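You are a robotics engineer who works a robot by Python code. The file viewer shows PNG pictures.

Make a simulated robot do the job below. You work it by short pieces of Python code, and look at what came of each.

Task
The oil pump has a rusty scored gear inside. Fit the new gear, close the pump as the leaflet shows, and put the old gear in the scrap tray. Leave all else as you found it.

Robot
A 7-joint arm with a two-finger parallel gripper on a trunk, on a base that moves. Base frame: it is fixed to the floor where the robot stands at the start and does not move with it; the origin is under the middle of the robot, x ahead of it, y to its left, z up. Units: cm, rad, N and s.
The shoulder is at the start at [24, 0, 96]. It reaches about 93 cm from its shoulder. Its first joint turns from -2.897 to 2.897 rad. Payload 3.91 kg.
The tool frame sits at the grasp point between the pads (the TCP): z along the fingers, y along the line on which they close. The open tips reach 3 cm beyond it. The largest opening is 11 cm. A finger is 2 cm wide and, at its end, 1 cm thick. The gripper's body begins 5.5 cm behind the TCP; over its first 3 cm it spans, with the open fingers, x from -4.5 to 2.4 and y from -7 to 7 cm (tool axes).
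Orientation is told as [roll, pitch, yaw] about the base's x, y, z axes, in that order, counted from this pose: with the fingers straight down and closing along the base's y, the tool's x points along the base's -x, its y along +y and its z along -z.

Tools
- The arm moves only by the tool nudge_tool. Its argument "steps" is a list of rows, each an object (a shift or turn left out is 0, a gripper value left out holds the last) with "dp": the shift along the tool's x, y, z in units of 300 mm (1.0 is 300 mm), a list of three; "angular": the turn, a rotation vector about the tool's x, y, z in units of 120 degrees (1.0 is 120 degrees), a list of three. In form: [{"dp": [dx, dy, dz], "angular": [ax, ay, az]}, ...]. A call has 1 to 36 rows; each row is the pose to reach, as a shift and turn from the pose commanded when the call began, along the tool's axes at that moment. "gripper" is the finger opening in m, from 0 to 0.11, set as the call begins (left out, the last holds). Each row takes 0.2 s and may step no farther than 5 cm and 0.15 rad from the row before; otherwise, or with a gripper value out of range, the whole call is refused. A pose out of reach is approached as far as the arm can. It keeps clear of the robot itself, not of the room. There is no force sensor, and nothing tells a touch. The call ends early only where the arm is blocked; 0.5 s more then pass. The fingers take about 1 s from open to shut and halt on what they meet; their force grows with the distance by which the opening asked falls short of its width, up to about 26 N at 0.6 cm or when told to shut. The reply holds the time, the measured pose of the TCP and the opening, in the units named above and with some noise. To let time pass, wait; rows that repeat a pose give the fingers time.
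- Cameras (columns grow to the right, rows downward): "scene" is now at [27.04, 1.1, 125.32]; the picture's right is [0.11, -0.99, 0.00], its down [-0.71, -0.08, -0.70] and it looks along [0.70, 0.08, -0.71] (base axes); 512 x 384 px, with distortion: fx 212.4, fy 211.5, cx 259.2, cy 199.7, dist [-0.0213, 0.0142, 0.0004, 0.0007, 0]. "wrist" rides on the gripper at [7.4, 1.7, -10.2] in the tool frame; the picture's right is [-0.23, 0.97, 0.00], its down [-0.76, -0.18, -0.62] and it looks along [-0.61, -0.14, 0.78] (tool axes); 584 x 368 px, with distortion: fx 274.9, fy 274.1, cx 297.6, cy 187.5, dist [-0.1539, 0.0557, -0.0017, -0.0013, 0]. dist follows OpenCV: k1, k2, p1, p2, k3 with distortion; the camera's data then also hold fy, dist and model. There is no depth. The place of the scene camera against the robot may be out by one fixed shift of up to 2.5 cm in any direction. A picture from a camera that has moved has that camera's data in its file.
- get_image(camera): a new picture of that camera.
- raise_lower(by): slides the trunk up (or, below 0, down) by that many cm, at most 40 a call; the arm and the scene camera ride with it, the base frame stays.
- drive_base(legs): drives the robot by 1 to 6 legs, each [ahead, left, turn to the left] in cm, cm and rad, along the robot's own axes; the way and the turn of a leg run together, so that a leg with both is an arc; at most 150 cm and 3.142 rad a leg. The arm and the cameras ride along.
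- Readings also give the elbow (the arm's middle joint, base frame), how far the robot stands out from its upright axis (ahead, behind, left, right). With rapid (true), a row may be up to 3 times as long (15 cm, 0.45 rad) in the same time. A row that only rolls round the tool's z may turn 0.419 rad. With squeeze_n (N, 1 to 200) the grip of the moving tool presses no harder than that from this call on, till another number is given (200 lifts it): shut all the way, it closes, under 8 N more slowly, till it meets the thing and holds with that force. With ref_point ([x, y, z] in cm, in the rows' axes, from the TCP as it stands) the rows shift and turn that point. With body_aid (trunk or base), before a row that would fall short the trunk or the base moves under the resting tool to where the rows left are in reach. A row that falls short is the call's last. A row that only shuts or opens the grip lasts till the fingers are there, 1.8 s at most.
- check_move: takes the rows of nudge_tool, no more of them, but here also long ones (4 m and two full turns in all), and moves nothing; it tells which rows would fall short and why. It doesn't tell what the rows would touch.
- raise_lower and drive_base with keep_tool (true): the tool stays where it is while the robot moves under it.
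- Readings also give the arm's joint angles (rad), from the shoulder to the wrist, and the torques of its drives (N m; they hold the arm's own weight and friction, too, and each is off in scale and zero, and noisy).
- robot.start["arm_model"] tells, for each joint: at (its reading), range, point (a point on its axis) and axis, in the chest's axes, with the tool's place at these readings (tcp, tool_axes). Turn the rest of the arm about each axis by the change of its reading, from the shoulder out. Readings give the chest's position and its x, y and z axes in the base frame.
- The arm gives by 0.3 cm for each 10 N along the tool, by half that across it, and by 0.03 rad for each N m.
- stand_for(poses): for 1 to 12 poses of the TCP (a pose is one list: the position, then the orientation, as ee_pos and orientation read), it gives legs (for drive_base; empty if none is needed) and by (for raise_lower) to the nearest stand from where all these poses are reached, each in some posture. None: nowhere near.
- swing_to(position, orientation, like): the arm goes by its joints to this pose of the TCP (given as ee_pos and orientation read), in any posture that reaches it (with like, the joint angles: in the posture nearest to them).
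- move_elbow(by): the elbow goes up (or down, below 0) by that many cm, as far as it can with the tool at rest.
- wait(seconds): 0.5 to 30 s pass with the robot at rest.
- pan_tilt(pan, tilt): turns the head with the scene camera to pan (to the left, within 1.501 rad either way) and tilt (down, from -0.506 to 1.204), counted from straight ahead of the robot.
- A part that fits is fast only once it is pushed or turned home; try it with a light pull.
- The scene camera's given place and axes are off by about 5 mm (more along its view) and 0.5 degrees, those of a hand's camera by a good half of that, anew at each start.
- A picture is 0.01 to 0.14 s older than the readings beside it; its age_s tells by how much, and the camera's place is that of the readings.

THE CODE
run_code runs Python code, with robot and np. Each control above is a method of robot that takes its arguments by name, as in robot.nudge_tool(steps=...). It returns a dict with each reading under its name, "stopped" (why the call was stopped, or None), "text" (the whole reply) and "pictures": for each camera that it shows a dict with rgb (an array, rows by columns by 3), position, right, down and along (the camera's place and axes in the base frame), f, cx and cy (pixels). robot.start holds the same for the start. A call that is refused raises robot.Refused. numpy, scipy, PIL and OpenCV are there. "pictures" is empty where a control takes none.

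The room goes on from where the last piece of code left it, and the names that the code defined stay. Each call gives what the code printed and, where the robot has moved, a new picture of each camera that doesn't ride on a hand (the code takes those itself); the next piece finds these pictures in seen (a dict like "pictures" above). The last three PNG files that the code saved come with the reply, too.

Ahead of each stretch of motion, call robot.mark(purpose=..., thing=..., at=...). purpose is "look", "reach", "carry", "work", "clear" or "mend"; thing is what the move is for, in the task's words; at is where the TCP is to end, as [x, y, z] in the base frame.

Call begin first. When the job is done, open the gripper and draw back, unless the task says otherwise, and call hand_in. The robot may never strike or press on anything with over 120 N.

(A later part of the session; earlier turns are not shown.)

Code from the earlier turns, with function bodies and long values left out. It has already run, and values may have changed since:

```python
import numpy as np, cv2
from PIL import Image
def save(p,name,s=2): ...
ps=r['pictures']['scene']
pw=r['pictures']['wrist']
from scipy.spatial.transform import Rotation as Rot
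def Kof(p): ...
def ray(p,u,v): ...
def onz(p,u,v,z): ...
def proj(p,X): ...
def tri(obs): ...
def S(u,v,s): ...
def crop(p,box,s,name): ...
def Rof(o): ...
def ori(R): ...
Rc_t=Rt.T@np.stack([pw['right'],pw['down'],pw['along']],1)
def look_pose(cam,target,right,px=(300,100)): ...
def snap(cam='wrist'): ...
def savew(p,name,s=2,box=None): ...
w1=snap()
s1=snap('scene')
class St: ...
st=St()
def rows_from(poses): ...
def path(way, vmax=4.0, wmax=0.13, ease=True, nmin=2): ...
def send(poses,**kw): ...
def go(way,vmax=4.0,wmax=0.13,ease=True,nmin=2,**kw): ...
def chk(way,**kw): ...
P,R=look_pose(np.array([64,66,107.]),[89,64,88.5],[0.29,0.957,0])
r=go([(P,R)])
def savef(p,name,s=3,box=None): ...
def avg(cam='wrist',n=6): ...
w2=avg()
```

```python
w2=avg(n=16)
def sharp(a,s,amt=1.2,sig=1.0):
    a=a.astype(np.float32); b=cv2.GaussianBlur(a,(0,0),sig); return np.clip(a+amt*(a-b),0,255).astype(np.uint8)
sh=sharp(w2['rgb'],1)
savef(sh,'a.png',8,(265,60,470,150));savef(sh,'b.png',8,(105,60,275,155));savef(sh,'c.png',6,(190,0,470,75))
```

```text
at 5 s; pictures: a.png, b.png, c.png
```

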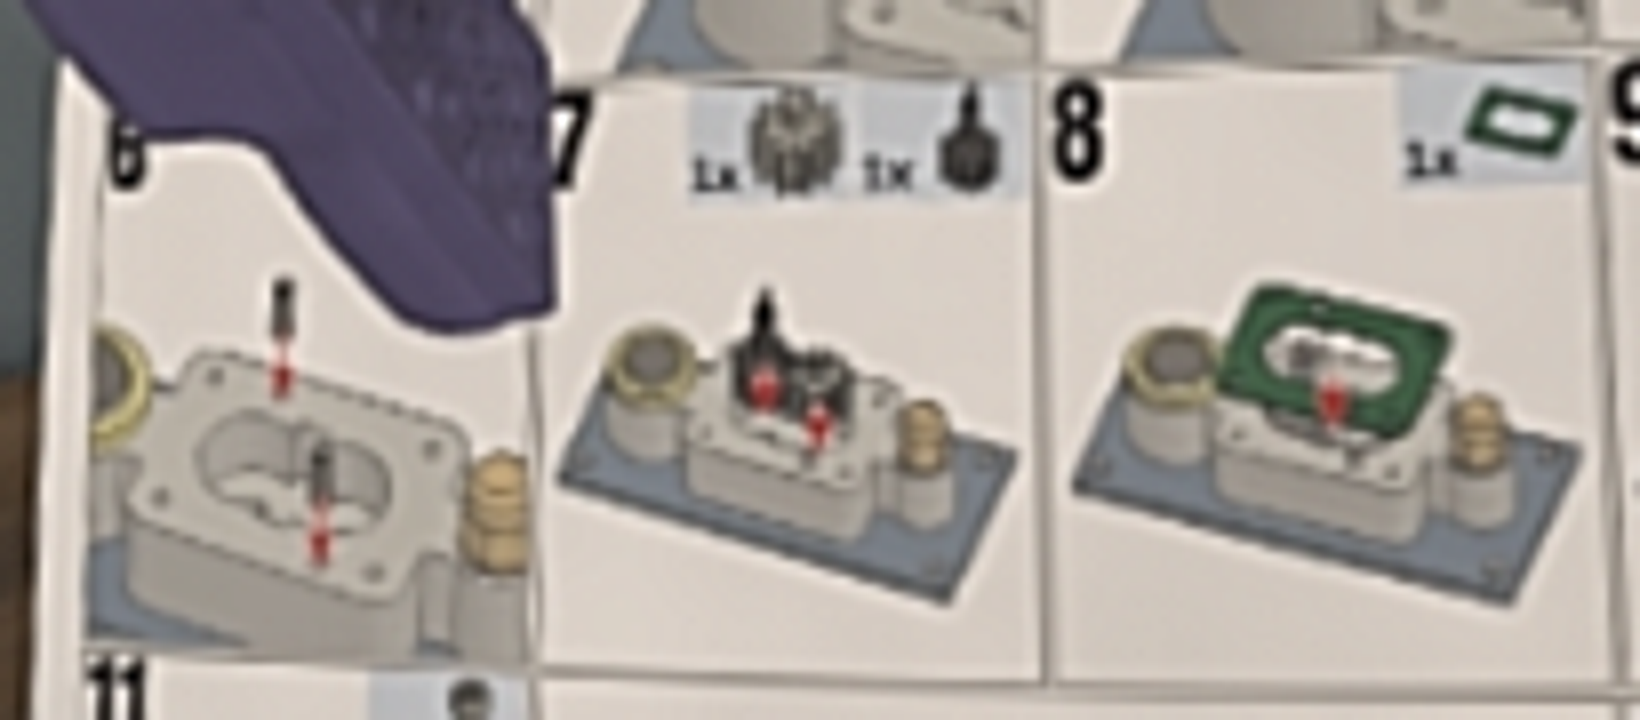

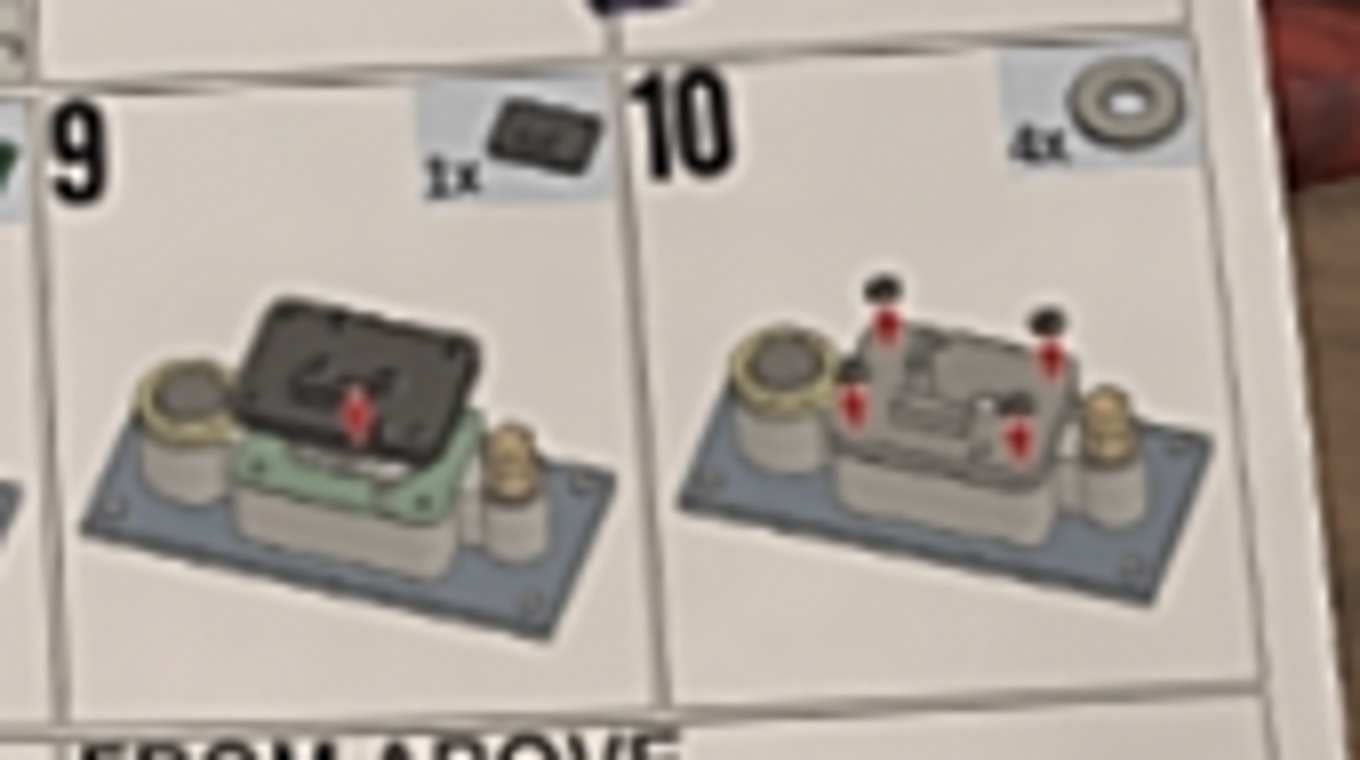

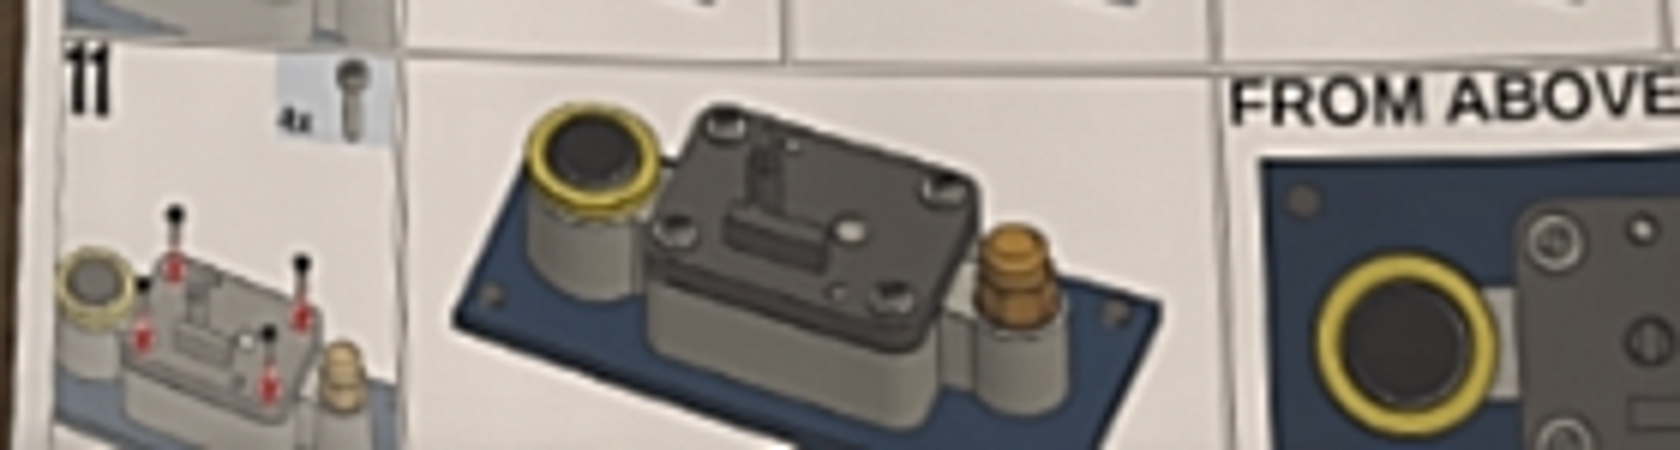

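```python
import time
L=[snap() for i in range(12)]
print(np.array([l['position'] for l in L]))
print(np.array([l['along'] for l in L]))
print(np.std([l['rgb'].astype(float) for l in L],0).mean())
s2=avg('scene',12)
savew({'rgb':sharp(s2['rgb'],1)},'a.png',8,(315,190,475,330))
savew({'rgb':sharp(w1['rgb'],1)},'b.png',7,(0,90,180,270))
```

```text
[[ 63.95  66.1  107.09]
 [ 63.95  66.1  107.09]
 [ 63.95  66.1  107.09]
 [ 63.95  66.1  107.09]
 [ 63.95  66.1  107.09]
 [ 63.95  66.1  107.09]
 [ 63.95  66.1  107.09]
 [ 63.95  66.1  107.09]
 [ 63.95  66.1  107.09]
 [ 63.95  66.1  107.09]
 [ 63.95  66.1  107.09]
 [ 63.95  66.1  107.09]]
[[ 0.9383 -0.1245 -0.3227]
 [ 0.9383 -0.1245 -0.3227]
 [ 0.9383 -0.1245 -0.3227]
 [ 0.9383 -0.1245 -0.3227]
 [ 0.9383 -0.1245 -0.3227]
 [ 0.9383 -0.1245 -0.3227]
 [ 0.9383 -0.1245 -0.3227]
 [ 0.9383 -0.1245 -0.3227]
 [ 0.9383 -0.1245 -0.3227]
 [ 0.9383 -0.1245 -0.3227]
 [ 0.9383 -0.1245 -0.3227]
 [ 0.9383 -0.1245 -0.3227]]
3.616353577546026
at 5 s; pictures: a.png, b.png
```

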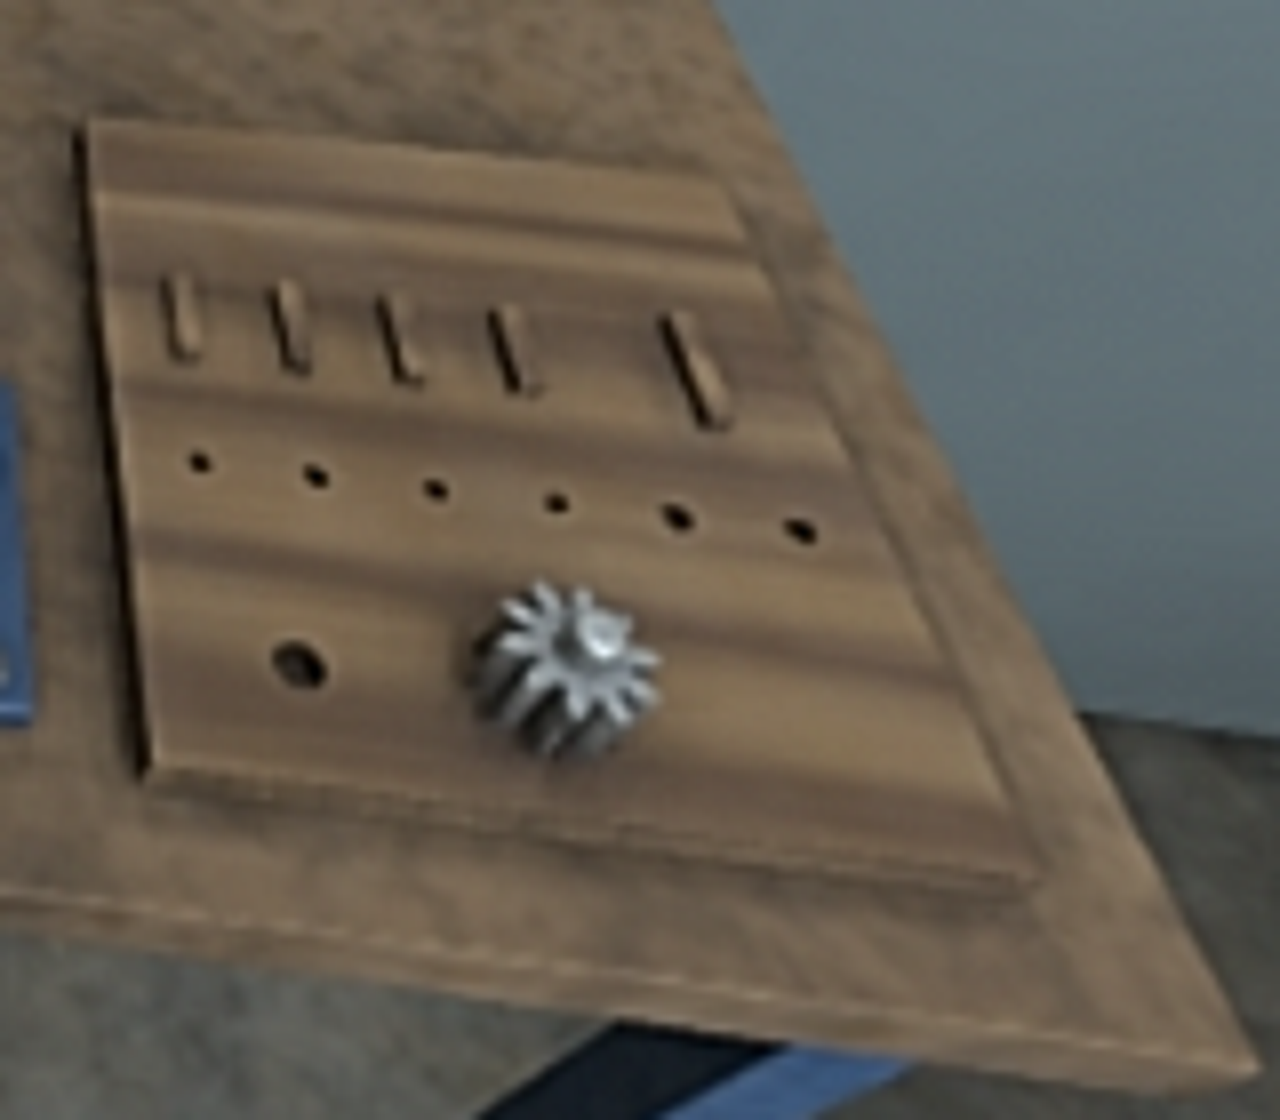

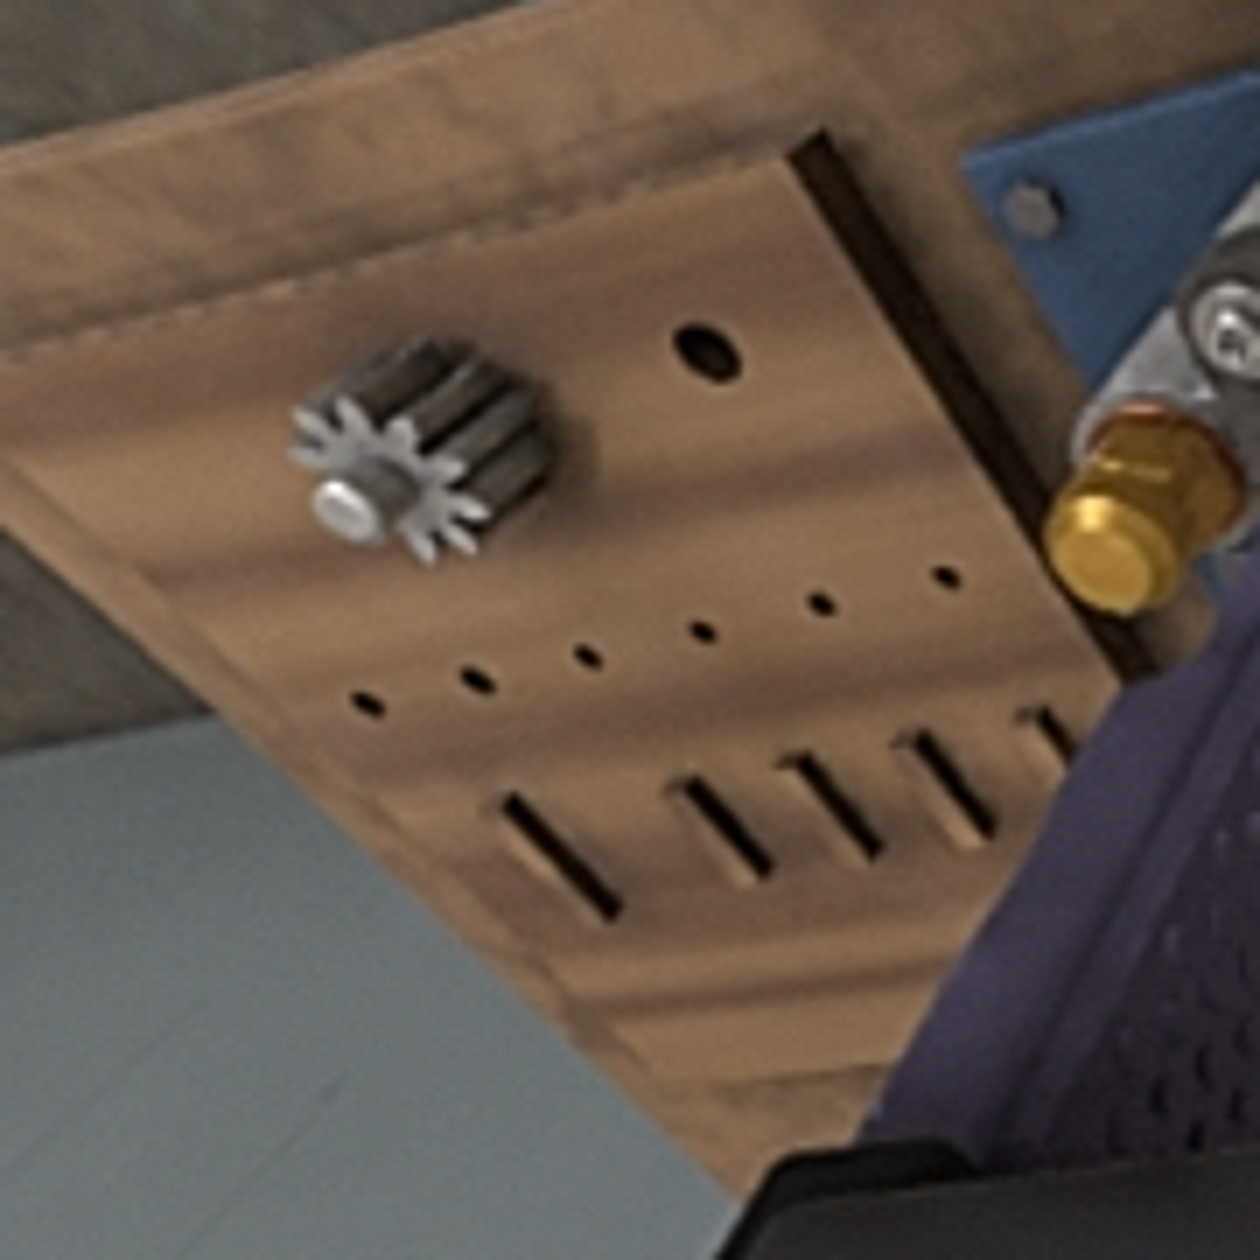

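```python
def RZ(yaw): return Rof([0,0,yaw])
robot.mark(purpose='reach',thing='cover screw',at=[73.5,12.5,91.5])
r=go([([73.5,12.5,91.5],RZ(0))])
w3=avg(n=12)
print({k:v for k,v in w3.items() if k!='rgb'})
savef(sharp(w3['rgb'],1,0.6),'w.png',3)
```

```text
t 8.2 pos [73.41, 12.47, 91.46] err [-0.09 -0.03 -0.04] [0.005 0.003 0.002] gap 11.0 stop None q [1.23, 1.766, -1.112, 2.375, -1.098, 1.73, -1.911] tau [-0.1, 12.39, 7.34, -3.49, 0.03, 0.03, 0.04]
{'position': array([ 65.86,  14.06, 101.79]), 'right': array([0.2263, 0.974 , 0.0054]), 'down': array([ 0.7622, -0.1805,  0.6218]), 'along': array([ 0.6066, -0.1366, -0.7833]), 'f': 274.9, 'cx': 297.6, 'cy': 187.5, 'fy': 274.1, 'dist': array([-0.1539,  0.0557, -0.0017, -0.0013,  0.    ]), 'model': 'radial', 'age_s': 0.037}
at 8 s; pictures: scene, w.png
```

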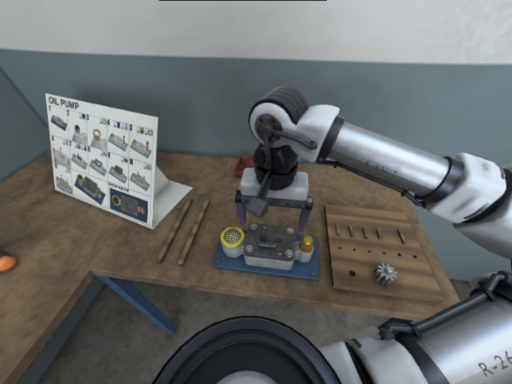

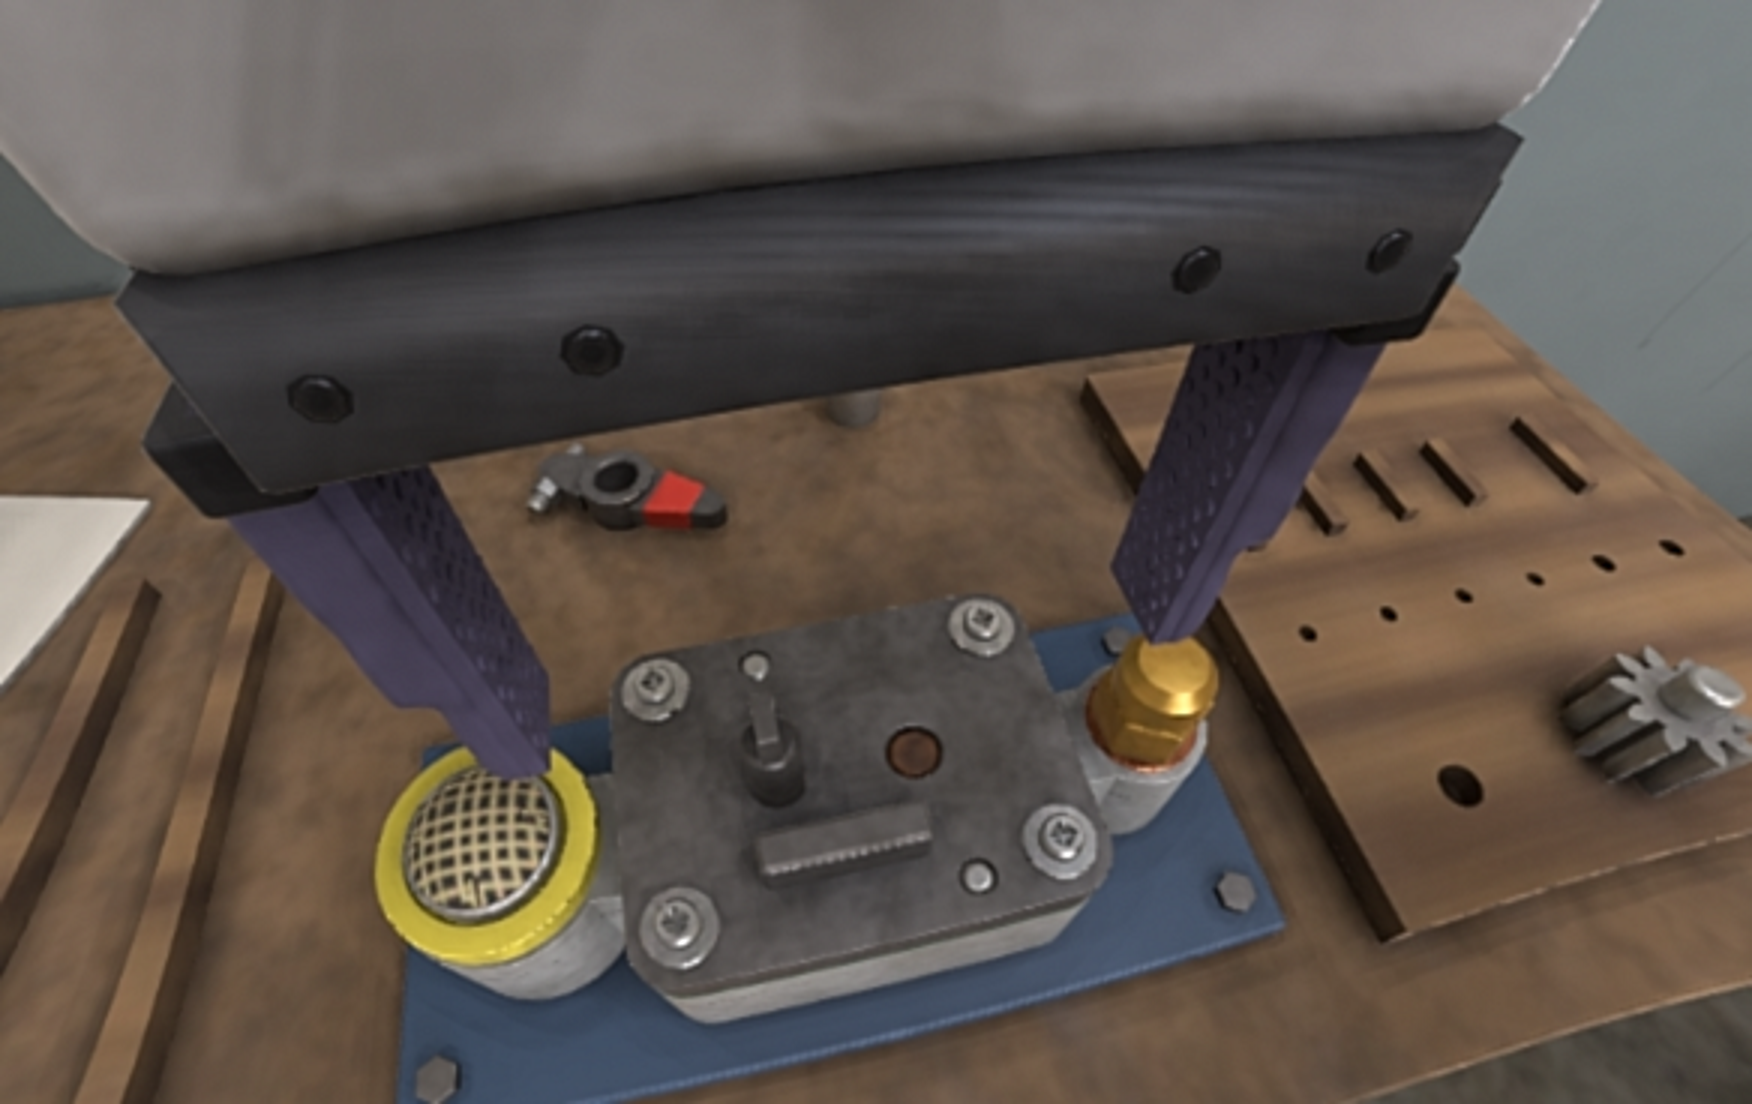

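```python
def grid(p,box,s,name,step=10,pts=None,amt=0.8):
    a=p['rgb'] if isinstance(p,dict) else p
    a=sharp(a,1,amt) if amt else a
    x0,y0,x1,y1=box
    im=cv2.resize(np.ascontiguousarray(a[y0:y1,x0:x1]),None,fx=s,fy=s,interpolation=cv2.INTER_CUBIC)
    f=lambda u,v:(int(round((u-x0+.5)*s-.5)),int(round((v-y0+.5)*s-.5)))
    for u in range((x0//step+1)*step,x1,step):
        X=f(u,0)[0];cv2.line(im,(X,0),(X,8),(255,255,0),1);cv2.putText(im,str(u),(X-12,20),0,.38,(255,255,0),1)
    for v in range((y0//step+1)*step,y1,step):
        Y=f(0,v)[1];cv2.line(im,(0,Y),(8,Y),(255,255,0),1);cv2.putText(im,str(v),(10,Y+4),0,.38,(255,255,0),1)
    if pts is not None:
        for u,v in pts: cv2.circle(im,f(u,v),1,(255,0,0),-1)
    if name: Image.fromarray(im).save(name)
    return im
w3=avg(n=24)
ims=[grid(w3,(u-22,v-22,u+22,v+22),14,None) for u,v in[(230,87),(357,59),(256,158),(365,138)]]
Image.fromarray(np.vstack([np.hstack(ims[:2]),np.hstack(ims[2:])])).save('a.png')
ims=[grid(w3,(u-35,v-35,u+35,v+55),10,None) for u,v in[(195,170),(415,130)]]
Image.fromarray(np.hstack(ims)).save('b.png')
```

```text
at 8 s; pictures: a.png, b.png
```

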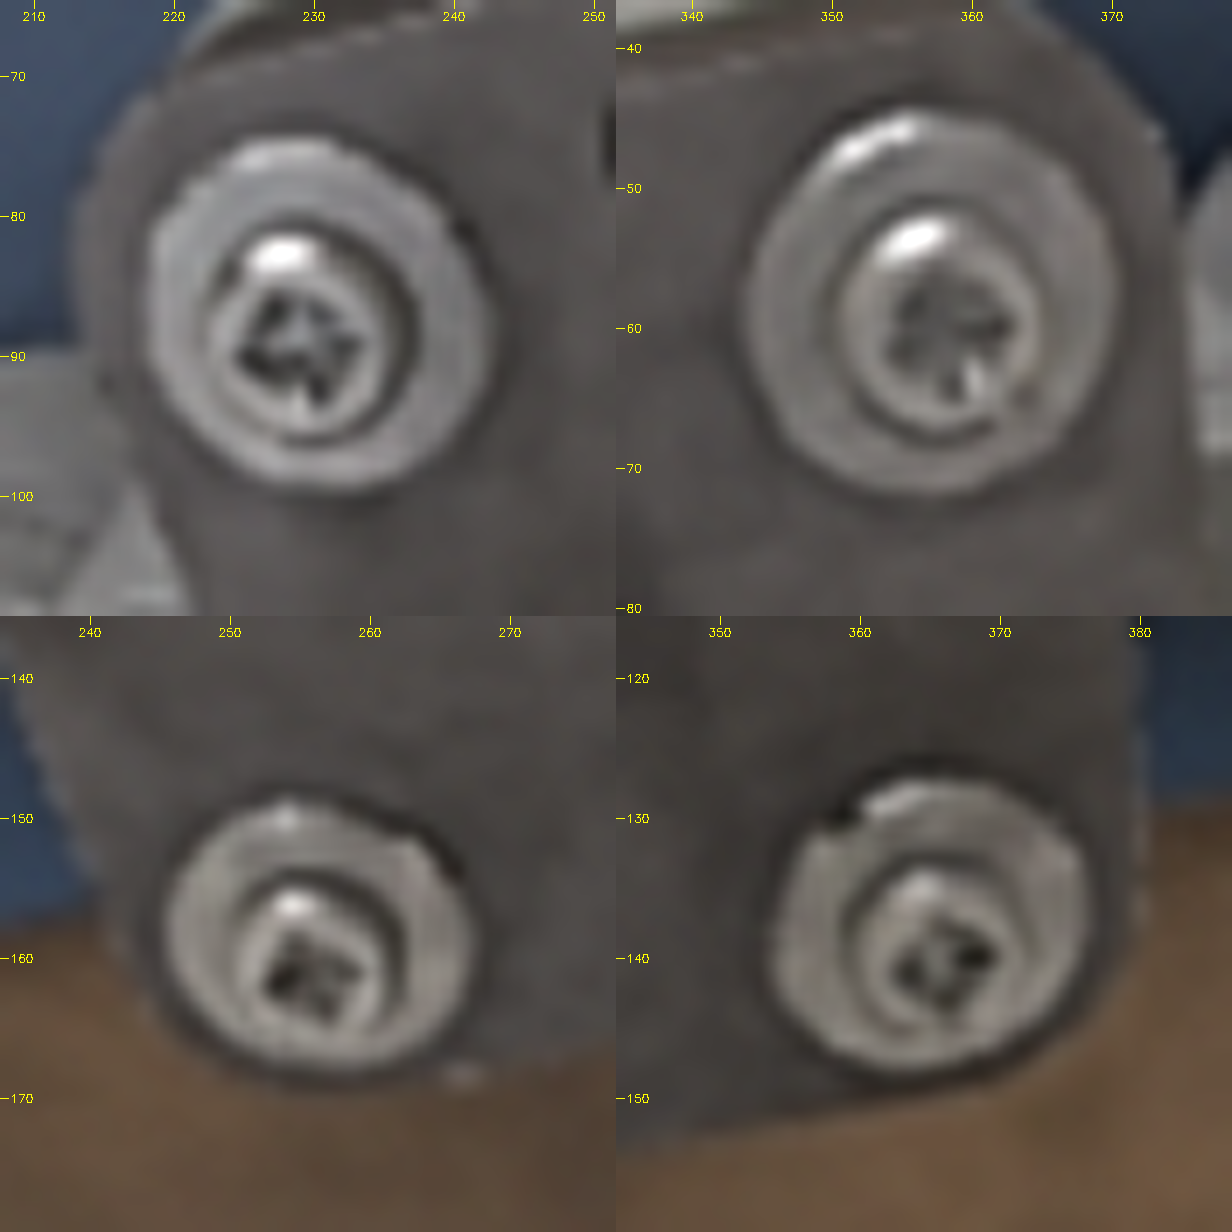

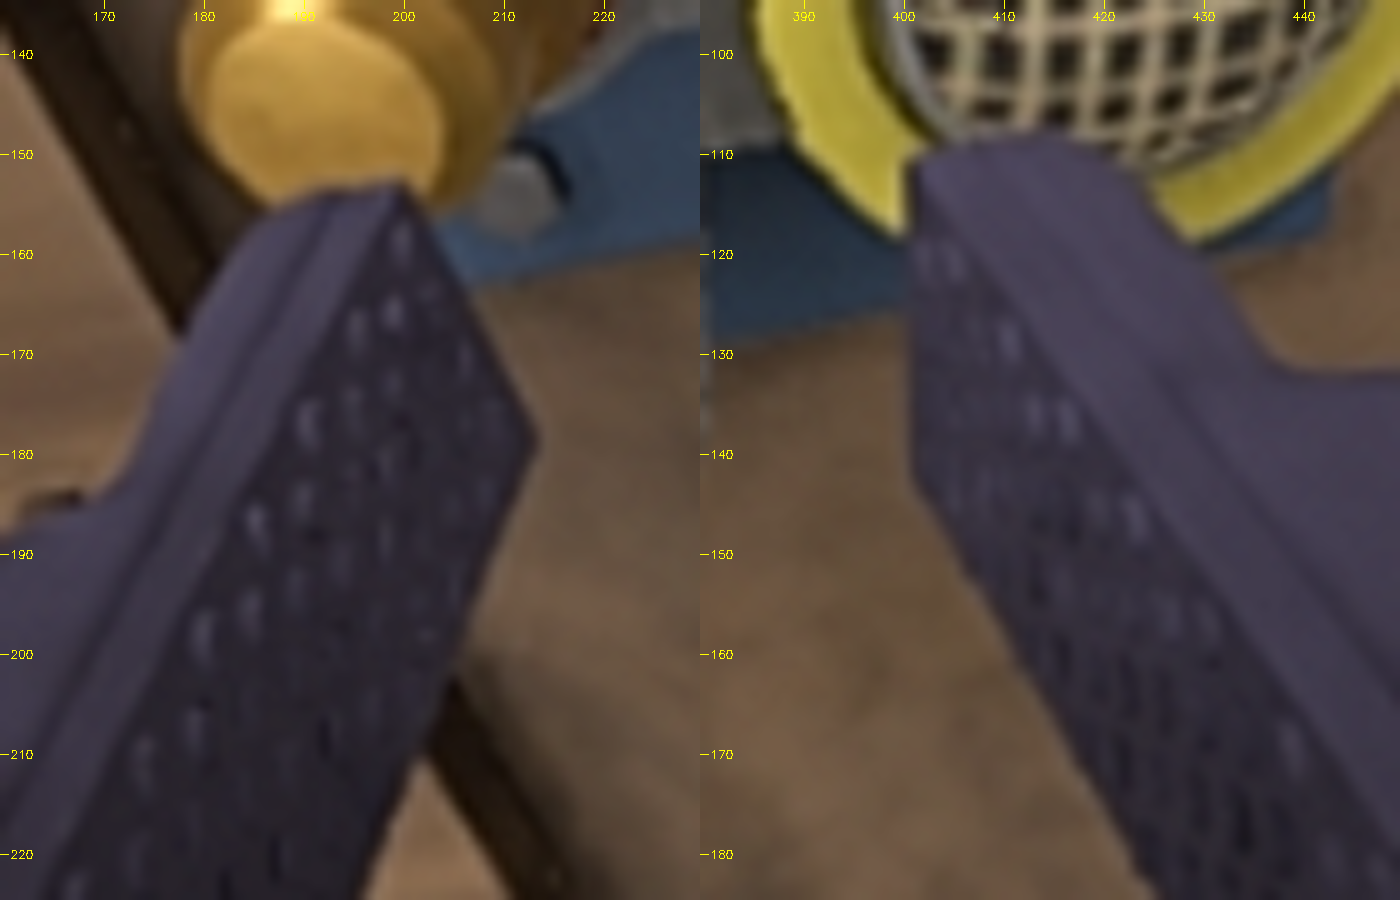

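```python
from scipy.optimize import least_squares
def camR(p): return np.stack([p['right'],p['down'],p['along']],1)
for p,ee,o in[(pw,[46.65,11.88,101.32],[.001,0,0]),(w1,[66.71,24.16,101.42],[-.003,.002,.002]),(w3,[73.41,12.47,91.46],[.005,.003,.002])]:
    R=Rof(o);print(R.T@(p['position']-ee),Rot.from_matrix(R.T@camR(p)@Rc_t.T).as_rotvec().round(4))
R=Rof([-0.03101913,-0.57431756,0.04655782]);print(R.T@(w2['position']-np.array([75.82,64.67,102.56])),Rot.from_matrix(R.T@camR(w2)@Rc_t.T).as_rotvec().round(4))
def mk(pos,Rc,p=pw):
    return dict(position=np.array(pos,float),right=Rc[:,0],down=Rc[:,1],along=Rc[:,2],f=p['f'],fy=p['fy'],cx=p['cx'],cy=p['cy'],dist=p['dist'])
uvf=np.array([(199.5,152.3),(213.5,178.5),(400,110.7),(400.7,142.5)])
def fres(x):
    c=mk(x[:3],Rc_t);w=x[3]
    return (proj(c,[[w,-5.5,3],[-w,-5.5,3],[w,5.5,3],[-w,5.5,3]])-uvf).ravel()
print(fres([7.4,1.7,-10.2,1]))
o=least_squares(fres,[7.4,1.7,-10.2,1]);print(o.x,o.fun.round(2))
def B(x,y): return (130+(x+.5)/6-.5,60+(y+.5)/6-.5)
obs={'FR':((229,89.3),B(278,468)),'FL':((358.3,60),B(697,372)),'BL':((366,140.3),B(793,636))}
for k,(a,b) in obs.items():
    X,e=tri([(w3,*a),(w1,*b)]);print(k,X.round(2),e)
def F3(x,y): return (583-((x+.5)/3-.5),367-((y+.5)/3-.5))
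for k,a,b in[('dowF',F3(978,876),B(372,419)),('dowB',F3(755,665),B(682,654)),('idler',F3(913,752),B(468,556)),('boltFL',F3(436,1081),B(1071,126)),('boltFR',F3(1238,892),B(101,358))]:
    X,e=tri([(w3,*a),(w1,*b)]);print(k,X.round(2),e)
def C(x,y): return ((x+.5)/7-.5,90+(y+.5)/7-.5)
for k,a,b in[('h0',F3(1308,633),C(946,577)),('h1',F3(1388,614),C(821,603)),('h2',F3(1464,596),C(702,632)),('h3',F3(1535,579),C(587,656)),('h4',F3(1603,563),C(478,680)),('h5',F3(1671,548),C(368,703)),('big',F3(1460,786),C(707,353)),('gear',F3(1717,686),C(345,510))]:
    X,e=tri([(w3,*a),(w1,*b)]);print(k,X.round(2),e)
```

```text
[  7.37         1.76022912 -10.22824489] [0. 0. 0.]
[  7.47653016   1.82459281 -10.11058643] [-0.0009  0.0008  0.0006]
[  7.5777609    1.6566131  -10.29915884] [-0.0005 -0.0032  0.0009]
[  7.43796405   1.66332817 -10.26512202] [-0.0002 -0.0013  0.0041]
[-0.20046375 -1.18270728 -0.09472869  0.1448129  -2.16731772 -1.2418801
 -2.14094145  0.16711143]
[  7.36105601   1.62922747 -10.05201859   0.95060043] [ 0.26  0.07 -0.21  0.25  0.05 -0.17 -0.11 -0.12]
FR [71.05  7.8  82.  ] [array([-0.5, -0.6]), array([0.3, 0.4])]
FL [70.96 17.15 82.54] [array([-0.4, -0.9]), array([0.3, 0.5])]
BL [77.22 17.09 82.55] [array([-0.3, -1.1]), array([0.2, 0.7])]
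dowF [70.67 10.04 81.63] [array([-0.5, -0.7]), array([0.3, 0.4])]
dowB [77.55 14.34 81.82] [array([-0.2, -0.9]), array([0.1, 0.6])]
idler [74.05 10.77 81.89] [array([-0.4, -0.8]), array([0.2, 0.5])]
boltFL [69.53 24.86 77.23] [array([-0.1, -0.1]), array([0. , 0.1])]
boltFR [69.45  1.42 76.36] [array([-0.1, -0.1]), array([0.1, 0.1])]
h0 [77.53 -6.23 75.83] [array([-0.1, -0.1]), array([0.1, 0.1])]
h1 [ 77.93 -10.93  74.85] [array([-0.1, -0.1]), array([0.1, 0. ])]
h2 [ 77.47 -13.85  75.78] [array([ 0.4, -0.1]), array([-0.3,  0. ])]
h3 [ 77.24 -17.18  76.14] [array([ 0.5, -0.3]), array([-0.3,  0.2])]
h4 [ 76.79 -19.69  77.02] [array([ 0.5, -0.5]), array([-0.3,  0.4])]
h5 [ 76.77 -23.37  76.98] [array([ 0.3, -0.5]), array([-0.2,  0.4])]
big [70.43 -7.49 76.7 ] [array([0.3, 0. ]), array([-0.2,  0. ])]
gear [ 70.32 -14.15  80.82] [array([ 0.9, -0.5]), array([-0.4,  0.3])]
at 8 s; pictures: none, as the robot has not moved
```

```python
def projf(p,X):
    X=np.asarray(X,float)-p['position']
    z=X@p['along'];x=X@p['right']/z;y=X@p['down']/z
    k1,k2,p1,p2,k3=p['dist'];r2=x*x+y*y;f=1+k1*r2+k2*r2*r2
    u=p['f']*(x*f+2*p1*x*y+p2*(r2+2*x*x))+p['cx'];v=p['fy']*(y*f+p1*(r2+2*y*y)+2*p2*x*y)+p['cy']
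    return np.stack([u,v],-1)
def ortho(p,c,z,half,res=0.02,interp=cv2.INTER_CUBIC,img=None):
    # top view: up = +x, left = +y
    hx,hy=(half,half) if np.isscalar(half) else half
    nx=int(round(hx/res));ny=int(round(hy/res))
    xs=c[0]-np.arange(-nx,nx+1)*res;ys=c[1]-np.arange(-ny,ny+1)*res
    X=np.stack([*np.meshgrid(xs,ys,indexing='ij'),np.full((len(xs),len(ys)),z)],-1)
    uv=projf(p,X).astype(np.float32)
    return cv2.remap(p['rgb'] if img is None else img,uv[...,0],uv[...,1],interp)
a=ortho(w3,(80,12),75.6,(18,36),0.05);b=ortho(w1,(80,12),75.6,(18,36),0.05)
Image.fromarray(np.vstack([a,b])).save('a.png')
```

```text
at 8 s; pictures: a.png
```

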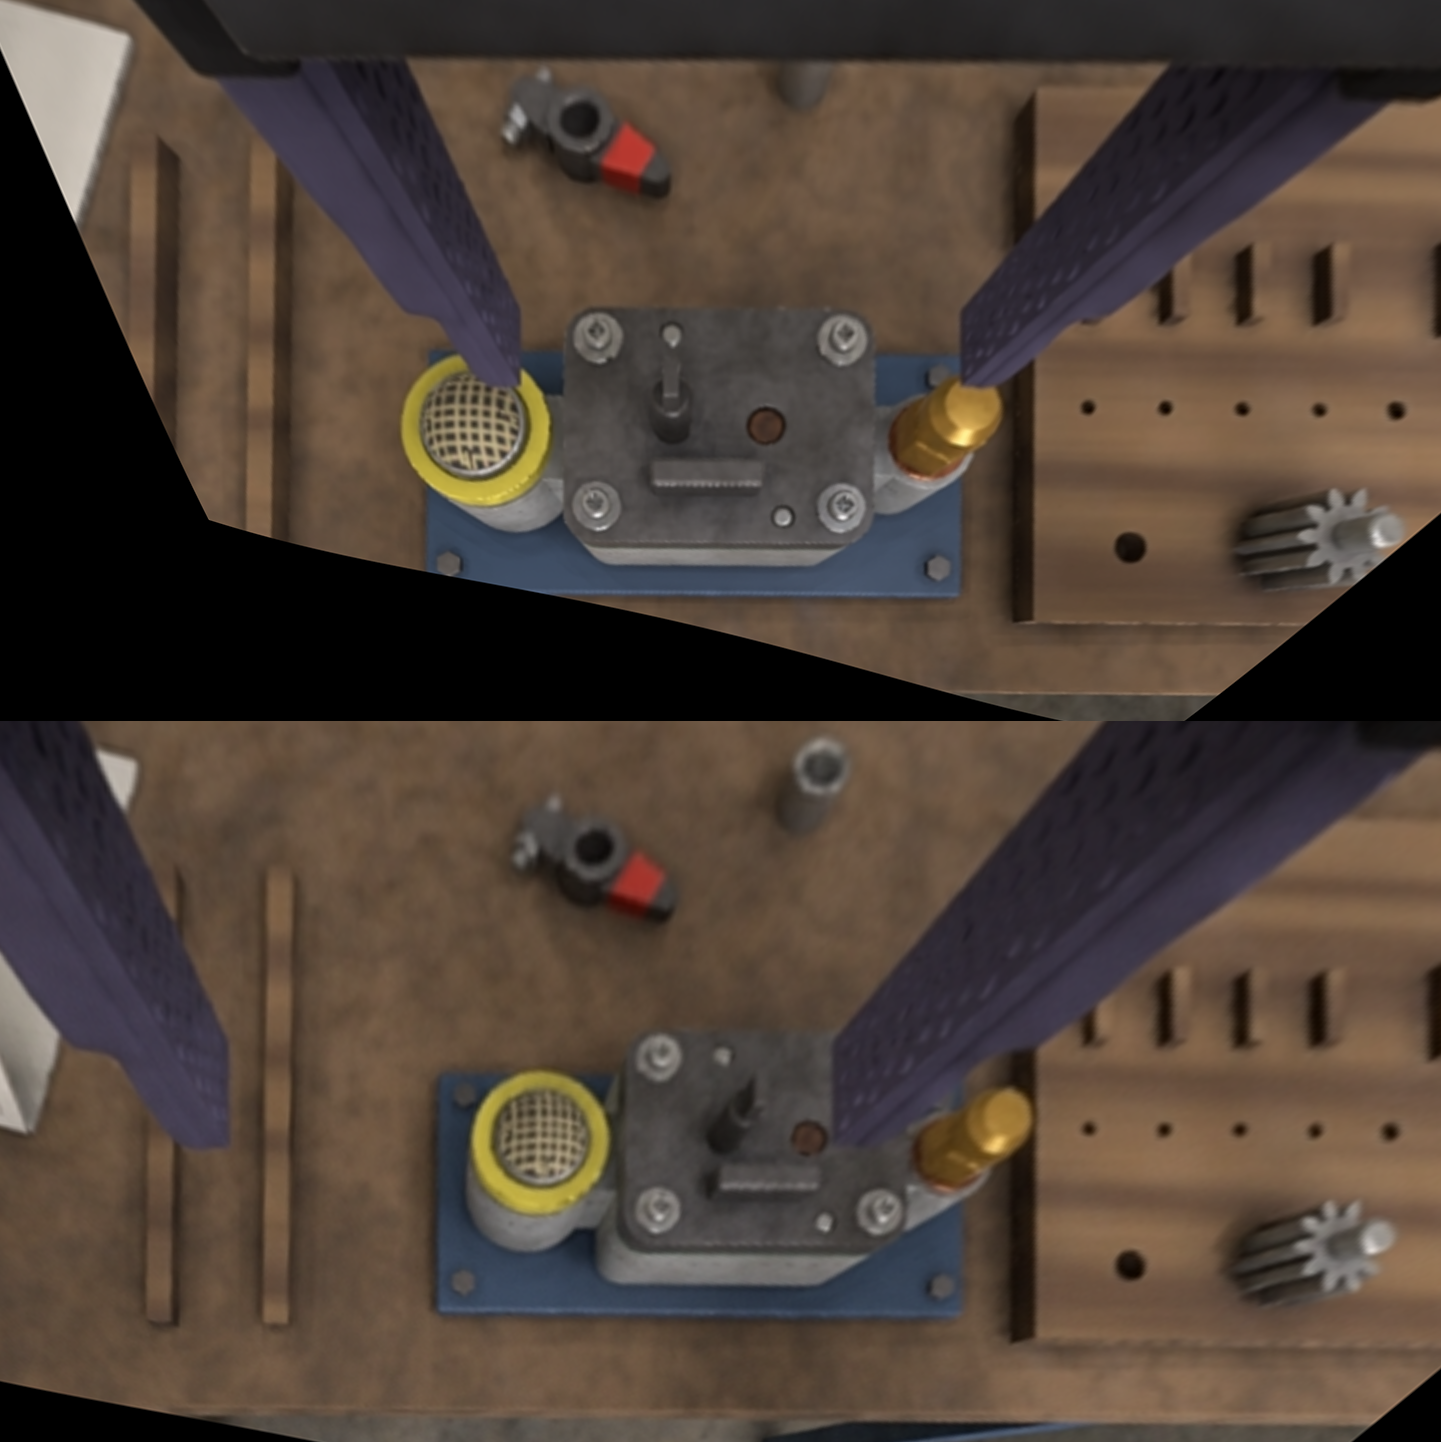

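```python
V={'w1':w1,'w2':w2,'w3':w3}
cal=dict(r=np.zeros(3),t=np.zeros(3))   # correction in the camera frame
dV={}
def cc(p,name=None,r=None,t=None,d=None):
    r=cal['r'] if r is None else r;t=cal['t'] if t is None else t
    Rc=camR(p);U,_,Wt=np.linalg.svd(Rc);Rc=U@Wt
    pos=p['position']+Rc@t;Rc=Rc@Rot.from_rotvec(r).as_matrix()
    if d is None and name in dV: d=dV[name]
    if d is not None: pos=pos+d[:3];Rc=Rot.from_rotvec(d[3:]).as_matrix()@Rc
    q=mk(pos,Rc,p);q['rgb']=p.get('rgb');return q
def gray(p): return p['rgb'].astype(np.float32).mean(2)
def gmask(p):
    a=cv2.GaussianBlur(p['rgb'].astype(np.float32),(0,0),1.2)
    m=((a[...,2]-a[...,1]>5)&(a[...,0]-a[...,1]>1.0)).astype(np.uint8)
    m=cv2.morphologyEx(m,cv2.MORPH_OPEN,np.ones((3,3),np.uint8))
    cv2.fillPoly(m,[np.array([(60,275),(105,252),(140,250),(300,238),(440,211),(480,200),(515,192),(540,215),(584,290),(584,368),(40,368)])],1)
    return cv2.dilate(m,np.ones((7,7),np.uint8)).astype(np.float32)
def patch(p,name,X,half,res):
    if 'g' not in p: p['g']=gray(p);p['m']=gmask(p)
    q=cc(p,name)
    if (np.array(X)-q['position'])@q['along']<3: return None
    dd=np.array(X)-q['position']
    if dd@q['along']/np.linalg.norm(dd)<0.6: return None
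    m=ortho(q,X,X[2],half,res,cv2.INTER_LINEAR,1-p['m'])
    if m.min()<0.99: return None
    return ortho(q,X,X[2],half,res,cv2.INTER_CUBIC,p['g'])
def match(ref,name,X,half,sr=0.35):
    res=max(0.02,half/40)
    a=patch(V[ref],ref,X,half,res);b=patch(V[name],name,X,half+sr,res)
    if a is None or b is None: return None
    s=max(np.linalg.norm(V[k]['position']-X) for k in(ref,name))/275/res*0.7
    hp=lambda x:cv2.GaussianBlur(x,(0,0),s)
    n=cv2.matchTemplate(hp(b),hp(a),cv2.TM_CCOEFF_NORMED)
    i,j=np.unravel_index(n.argmax(),n.shape)
    if min(i,j)<1 or i>=n.shape[0]-1 or j>=n.shape[1]-1: return None
    g=np.array([n[i+1,j]-n[i-1,j],n[i,j+1]-n[i,j-1]])/2
    hxy=(n[i+1,j+1]+n[i-1,j-1]-n[i+1,j-1]-n[i-1,j+1])/4
    H=np.array([[n[i+1,j]+n[i-1,j]-2*n[i,j],hxy],[hxy,n[i,j+1]+n[i,j-1]-2*n[i,j]]])
    ev=np.linalg.eigvalsh(-H)
    if ev[0]<=0 or ev[1]/ev[0]>8: return None
    d=-np.linalg.solve(H,g);c=(n.shape[0]-1)/2
    Y=np.array([X[0]-(i+d[0]-c)*res,X[1]-(j+d[1]-c)*res,X[2]])
    return projf(cc(V[name],name),Y),n[i,j]
FT={}  # name: X, half, ref, plane
def addf(k,X,half,ref='w3',plane=None): FT[k]=dict(X=np.array(X,float),half=half,ref=ref,plane=plane,uv=projf(cc(V[ref],ref),X))
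c3=cc(w3)
for k,uv,z,h,pl in[('dowF',F3(978,876),81.7,.55,None),('dowB',F3(755,665),81.7,.5,None),('idler',F3(913,752),81.7,.85,None),('boltFL',F3(436,1081),77,.6,None),('boltFR',F3(1238,892),77,.7,None),
   ('h0',F3(1308,633),76.8,.7,'b'),('h1',F3(1388,614),76.8,.7,'b'),('h2',F3(1464,596),76.8,.7,'b'),('h3',F3(1535,579),76.8,.7,'b'),('h4',F3(1603,563),76.8,.8,'b'),('h5',F3(1671,548),76.8,.8,'b'),('big',F3(1460,786),76.8,1.1,'b'),
   ('red',F3(678,492),77.3,1.3,None),('rock',F3(617,474),77.8,.9,None)]:
    addf(k,onz(c3,*uv,z),h,plane=pl)
for x in(66,83,86,89,92,95):
    for y in np.arange(-2,32,3.):
        if x>86 and 12<y<25: continue
        if x>90 and 4<y<10: continue
        if x==83 and 1<y<28: continue
        addf(f't{x}_{y}',[x,y,75.5],1.6,'w3',plane='t')
for x in(70,73,76,79):
    addf(f't{x}_30',[x,30.5,75.5],1.5,'w3',plane='t')
OB={}
def track(names,thr=0.85):
    for k,f in FT.items():
        for n in names:
            OB.pop((k,n),None)
            if n==f['ref'] or n in f.get('no',()): continue
            if f.get('only') and n not in f['only']: continue
            X=onz(cc(V[f['ref']],f['ref']),*f['uv'],f['X'][2])
            m=match(f['ref'],n,X,f['half'],sr=f.get('sr',0.5))
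            if m and m[1]>thr: OB[(k,n)]=m
track(V)
print(len(OB),[(k,round(float(v[1]),2)) for k,v in OB.items()])
```

```text
21 [(('dowF', 'w1'), 0.95), (('dowB', 'w1'), 0.96), (('boltFR', 'w1'), 0.98), (('h0', 'w1'), 1.0), (('h1', 'w1'), 0.99), (('h2', 'w1'), 0.99), (('h3', 'w1'), 0.99), (('h4', 'w1'), 1.0), (('h5', 'w1'), 0.99), (('big', 'w1'), 0.99), (('red', 'w1'), 0.97), (('rock', 'w1'), 0.97), (('t66_-2.0', 'w1'), 0.97), (('t86_10.0', 'w1'), 0.93), (('t86_13.0', 'w1'), 0.98), (('t86_16.0', 'w1'), 0.92), (('t86_19.0', 'w1'), 0.99), (('t89_7.0', 'w1'), 0.97), (('t89_10.0', 'w1'), 0.95), (('t92_4.0', 'w1'), 0.97), (('t92_10.0', 'w1'), 0.99)]
at 8 s; pictures: none, as the robot has not moved
```

```python
LOG=[]
def look(name,n=10):
    p=avg(n=n);V[name]=p;p['cmdP']=st.P.copy();p['cmdR']=st.R.copy();p['ee']=np.array(st.last['ee_pos']);p['eo']=np.array(st.last['orientation']);p['gap']=st.last['finger_gap'];p['q']=st.last['joint angles']
    Rt=camR(p)@Rc_t.T;Pt=p['position']-Rt@np.array([7.4,1.7,-10.2])
    print(name,'camTCP-cmd',(Pt-st.P).round(3),Rot.from_matrix(Rt@st.R.T).as_rotvec().round(4),'camTCP-ee',(Pt-p['ee']).round(3))
    return p
w3=look('w3',16)
robot.mark(purpose='reach',thing='cover screw',at=[70.9,7.9,87.0])
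r=go([([70.9,7.9,87.0],RZ(0))],vmax=2.0,gripper=0.026)
w4=look('w4',16)
savef(sharp(w4['rgb'],1,0.6),'w.png',3)
```

```text
w3 camTCP-cmd [-0.236 -0.077  0.082] [ 0.0055 -0.0001  0.0011] camTCP-ee [-0.146 -0.047  0.122]
t 9.6 pos [70.8, 8.07, 86.9] err [-0.1   0.17 -0.1 ] [0.007 0.    0.001] gap 2.58 stop None q [1.438, 1.714, -1.204, 2.499, -1.187, 1.663, -2.035] tau [0.04, 11.91, 7.15, -2.77, 0.02, 0.04, -0.02]
w4 camTCP-cmd [-0.045  0.175 -0.158] [ 0.0058 -0.0014  0.0008] camTCP-ee [ 0.055  0.005 -0.058]
at 10 s; pictures: scene, w.png
```

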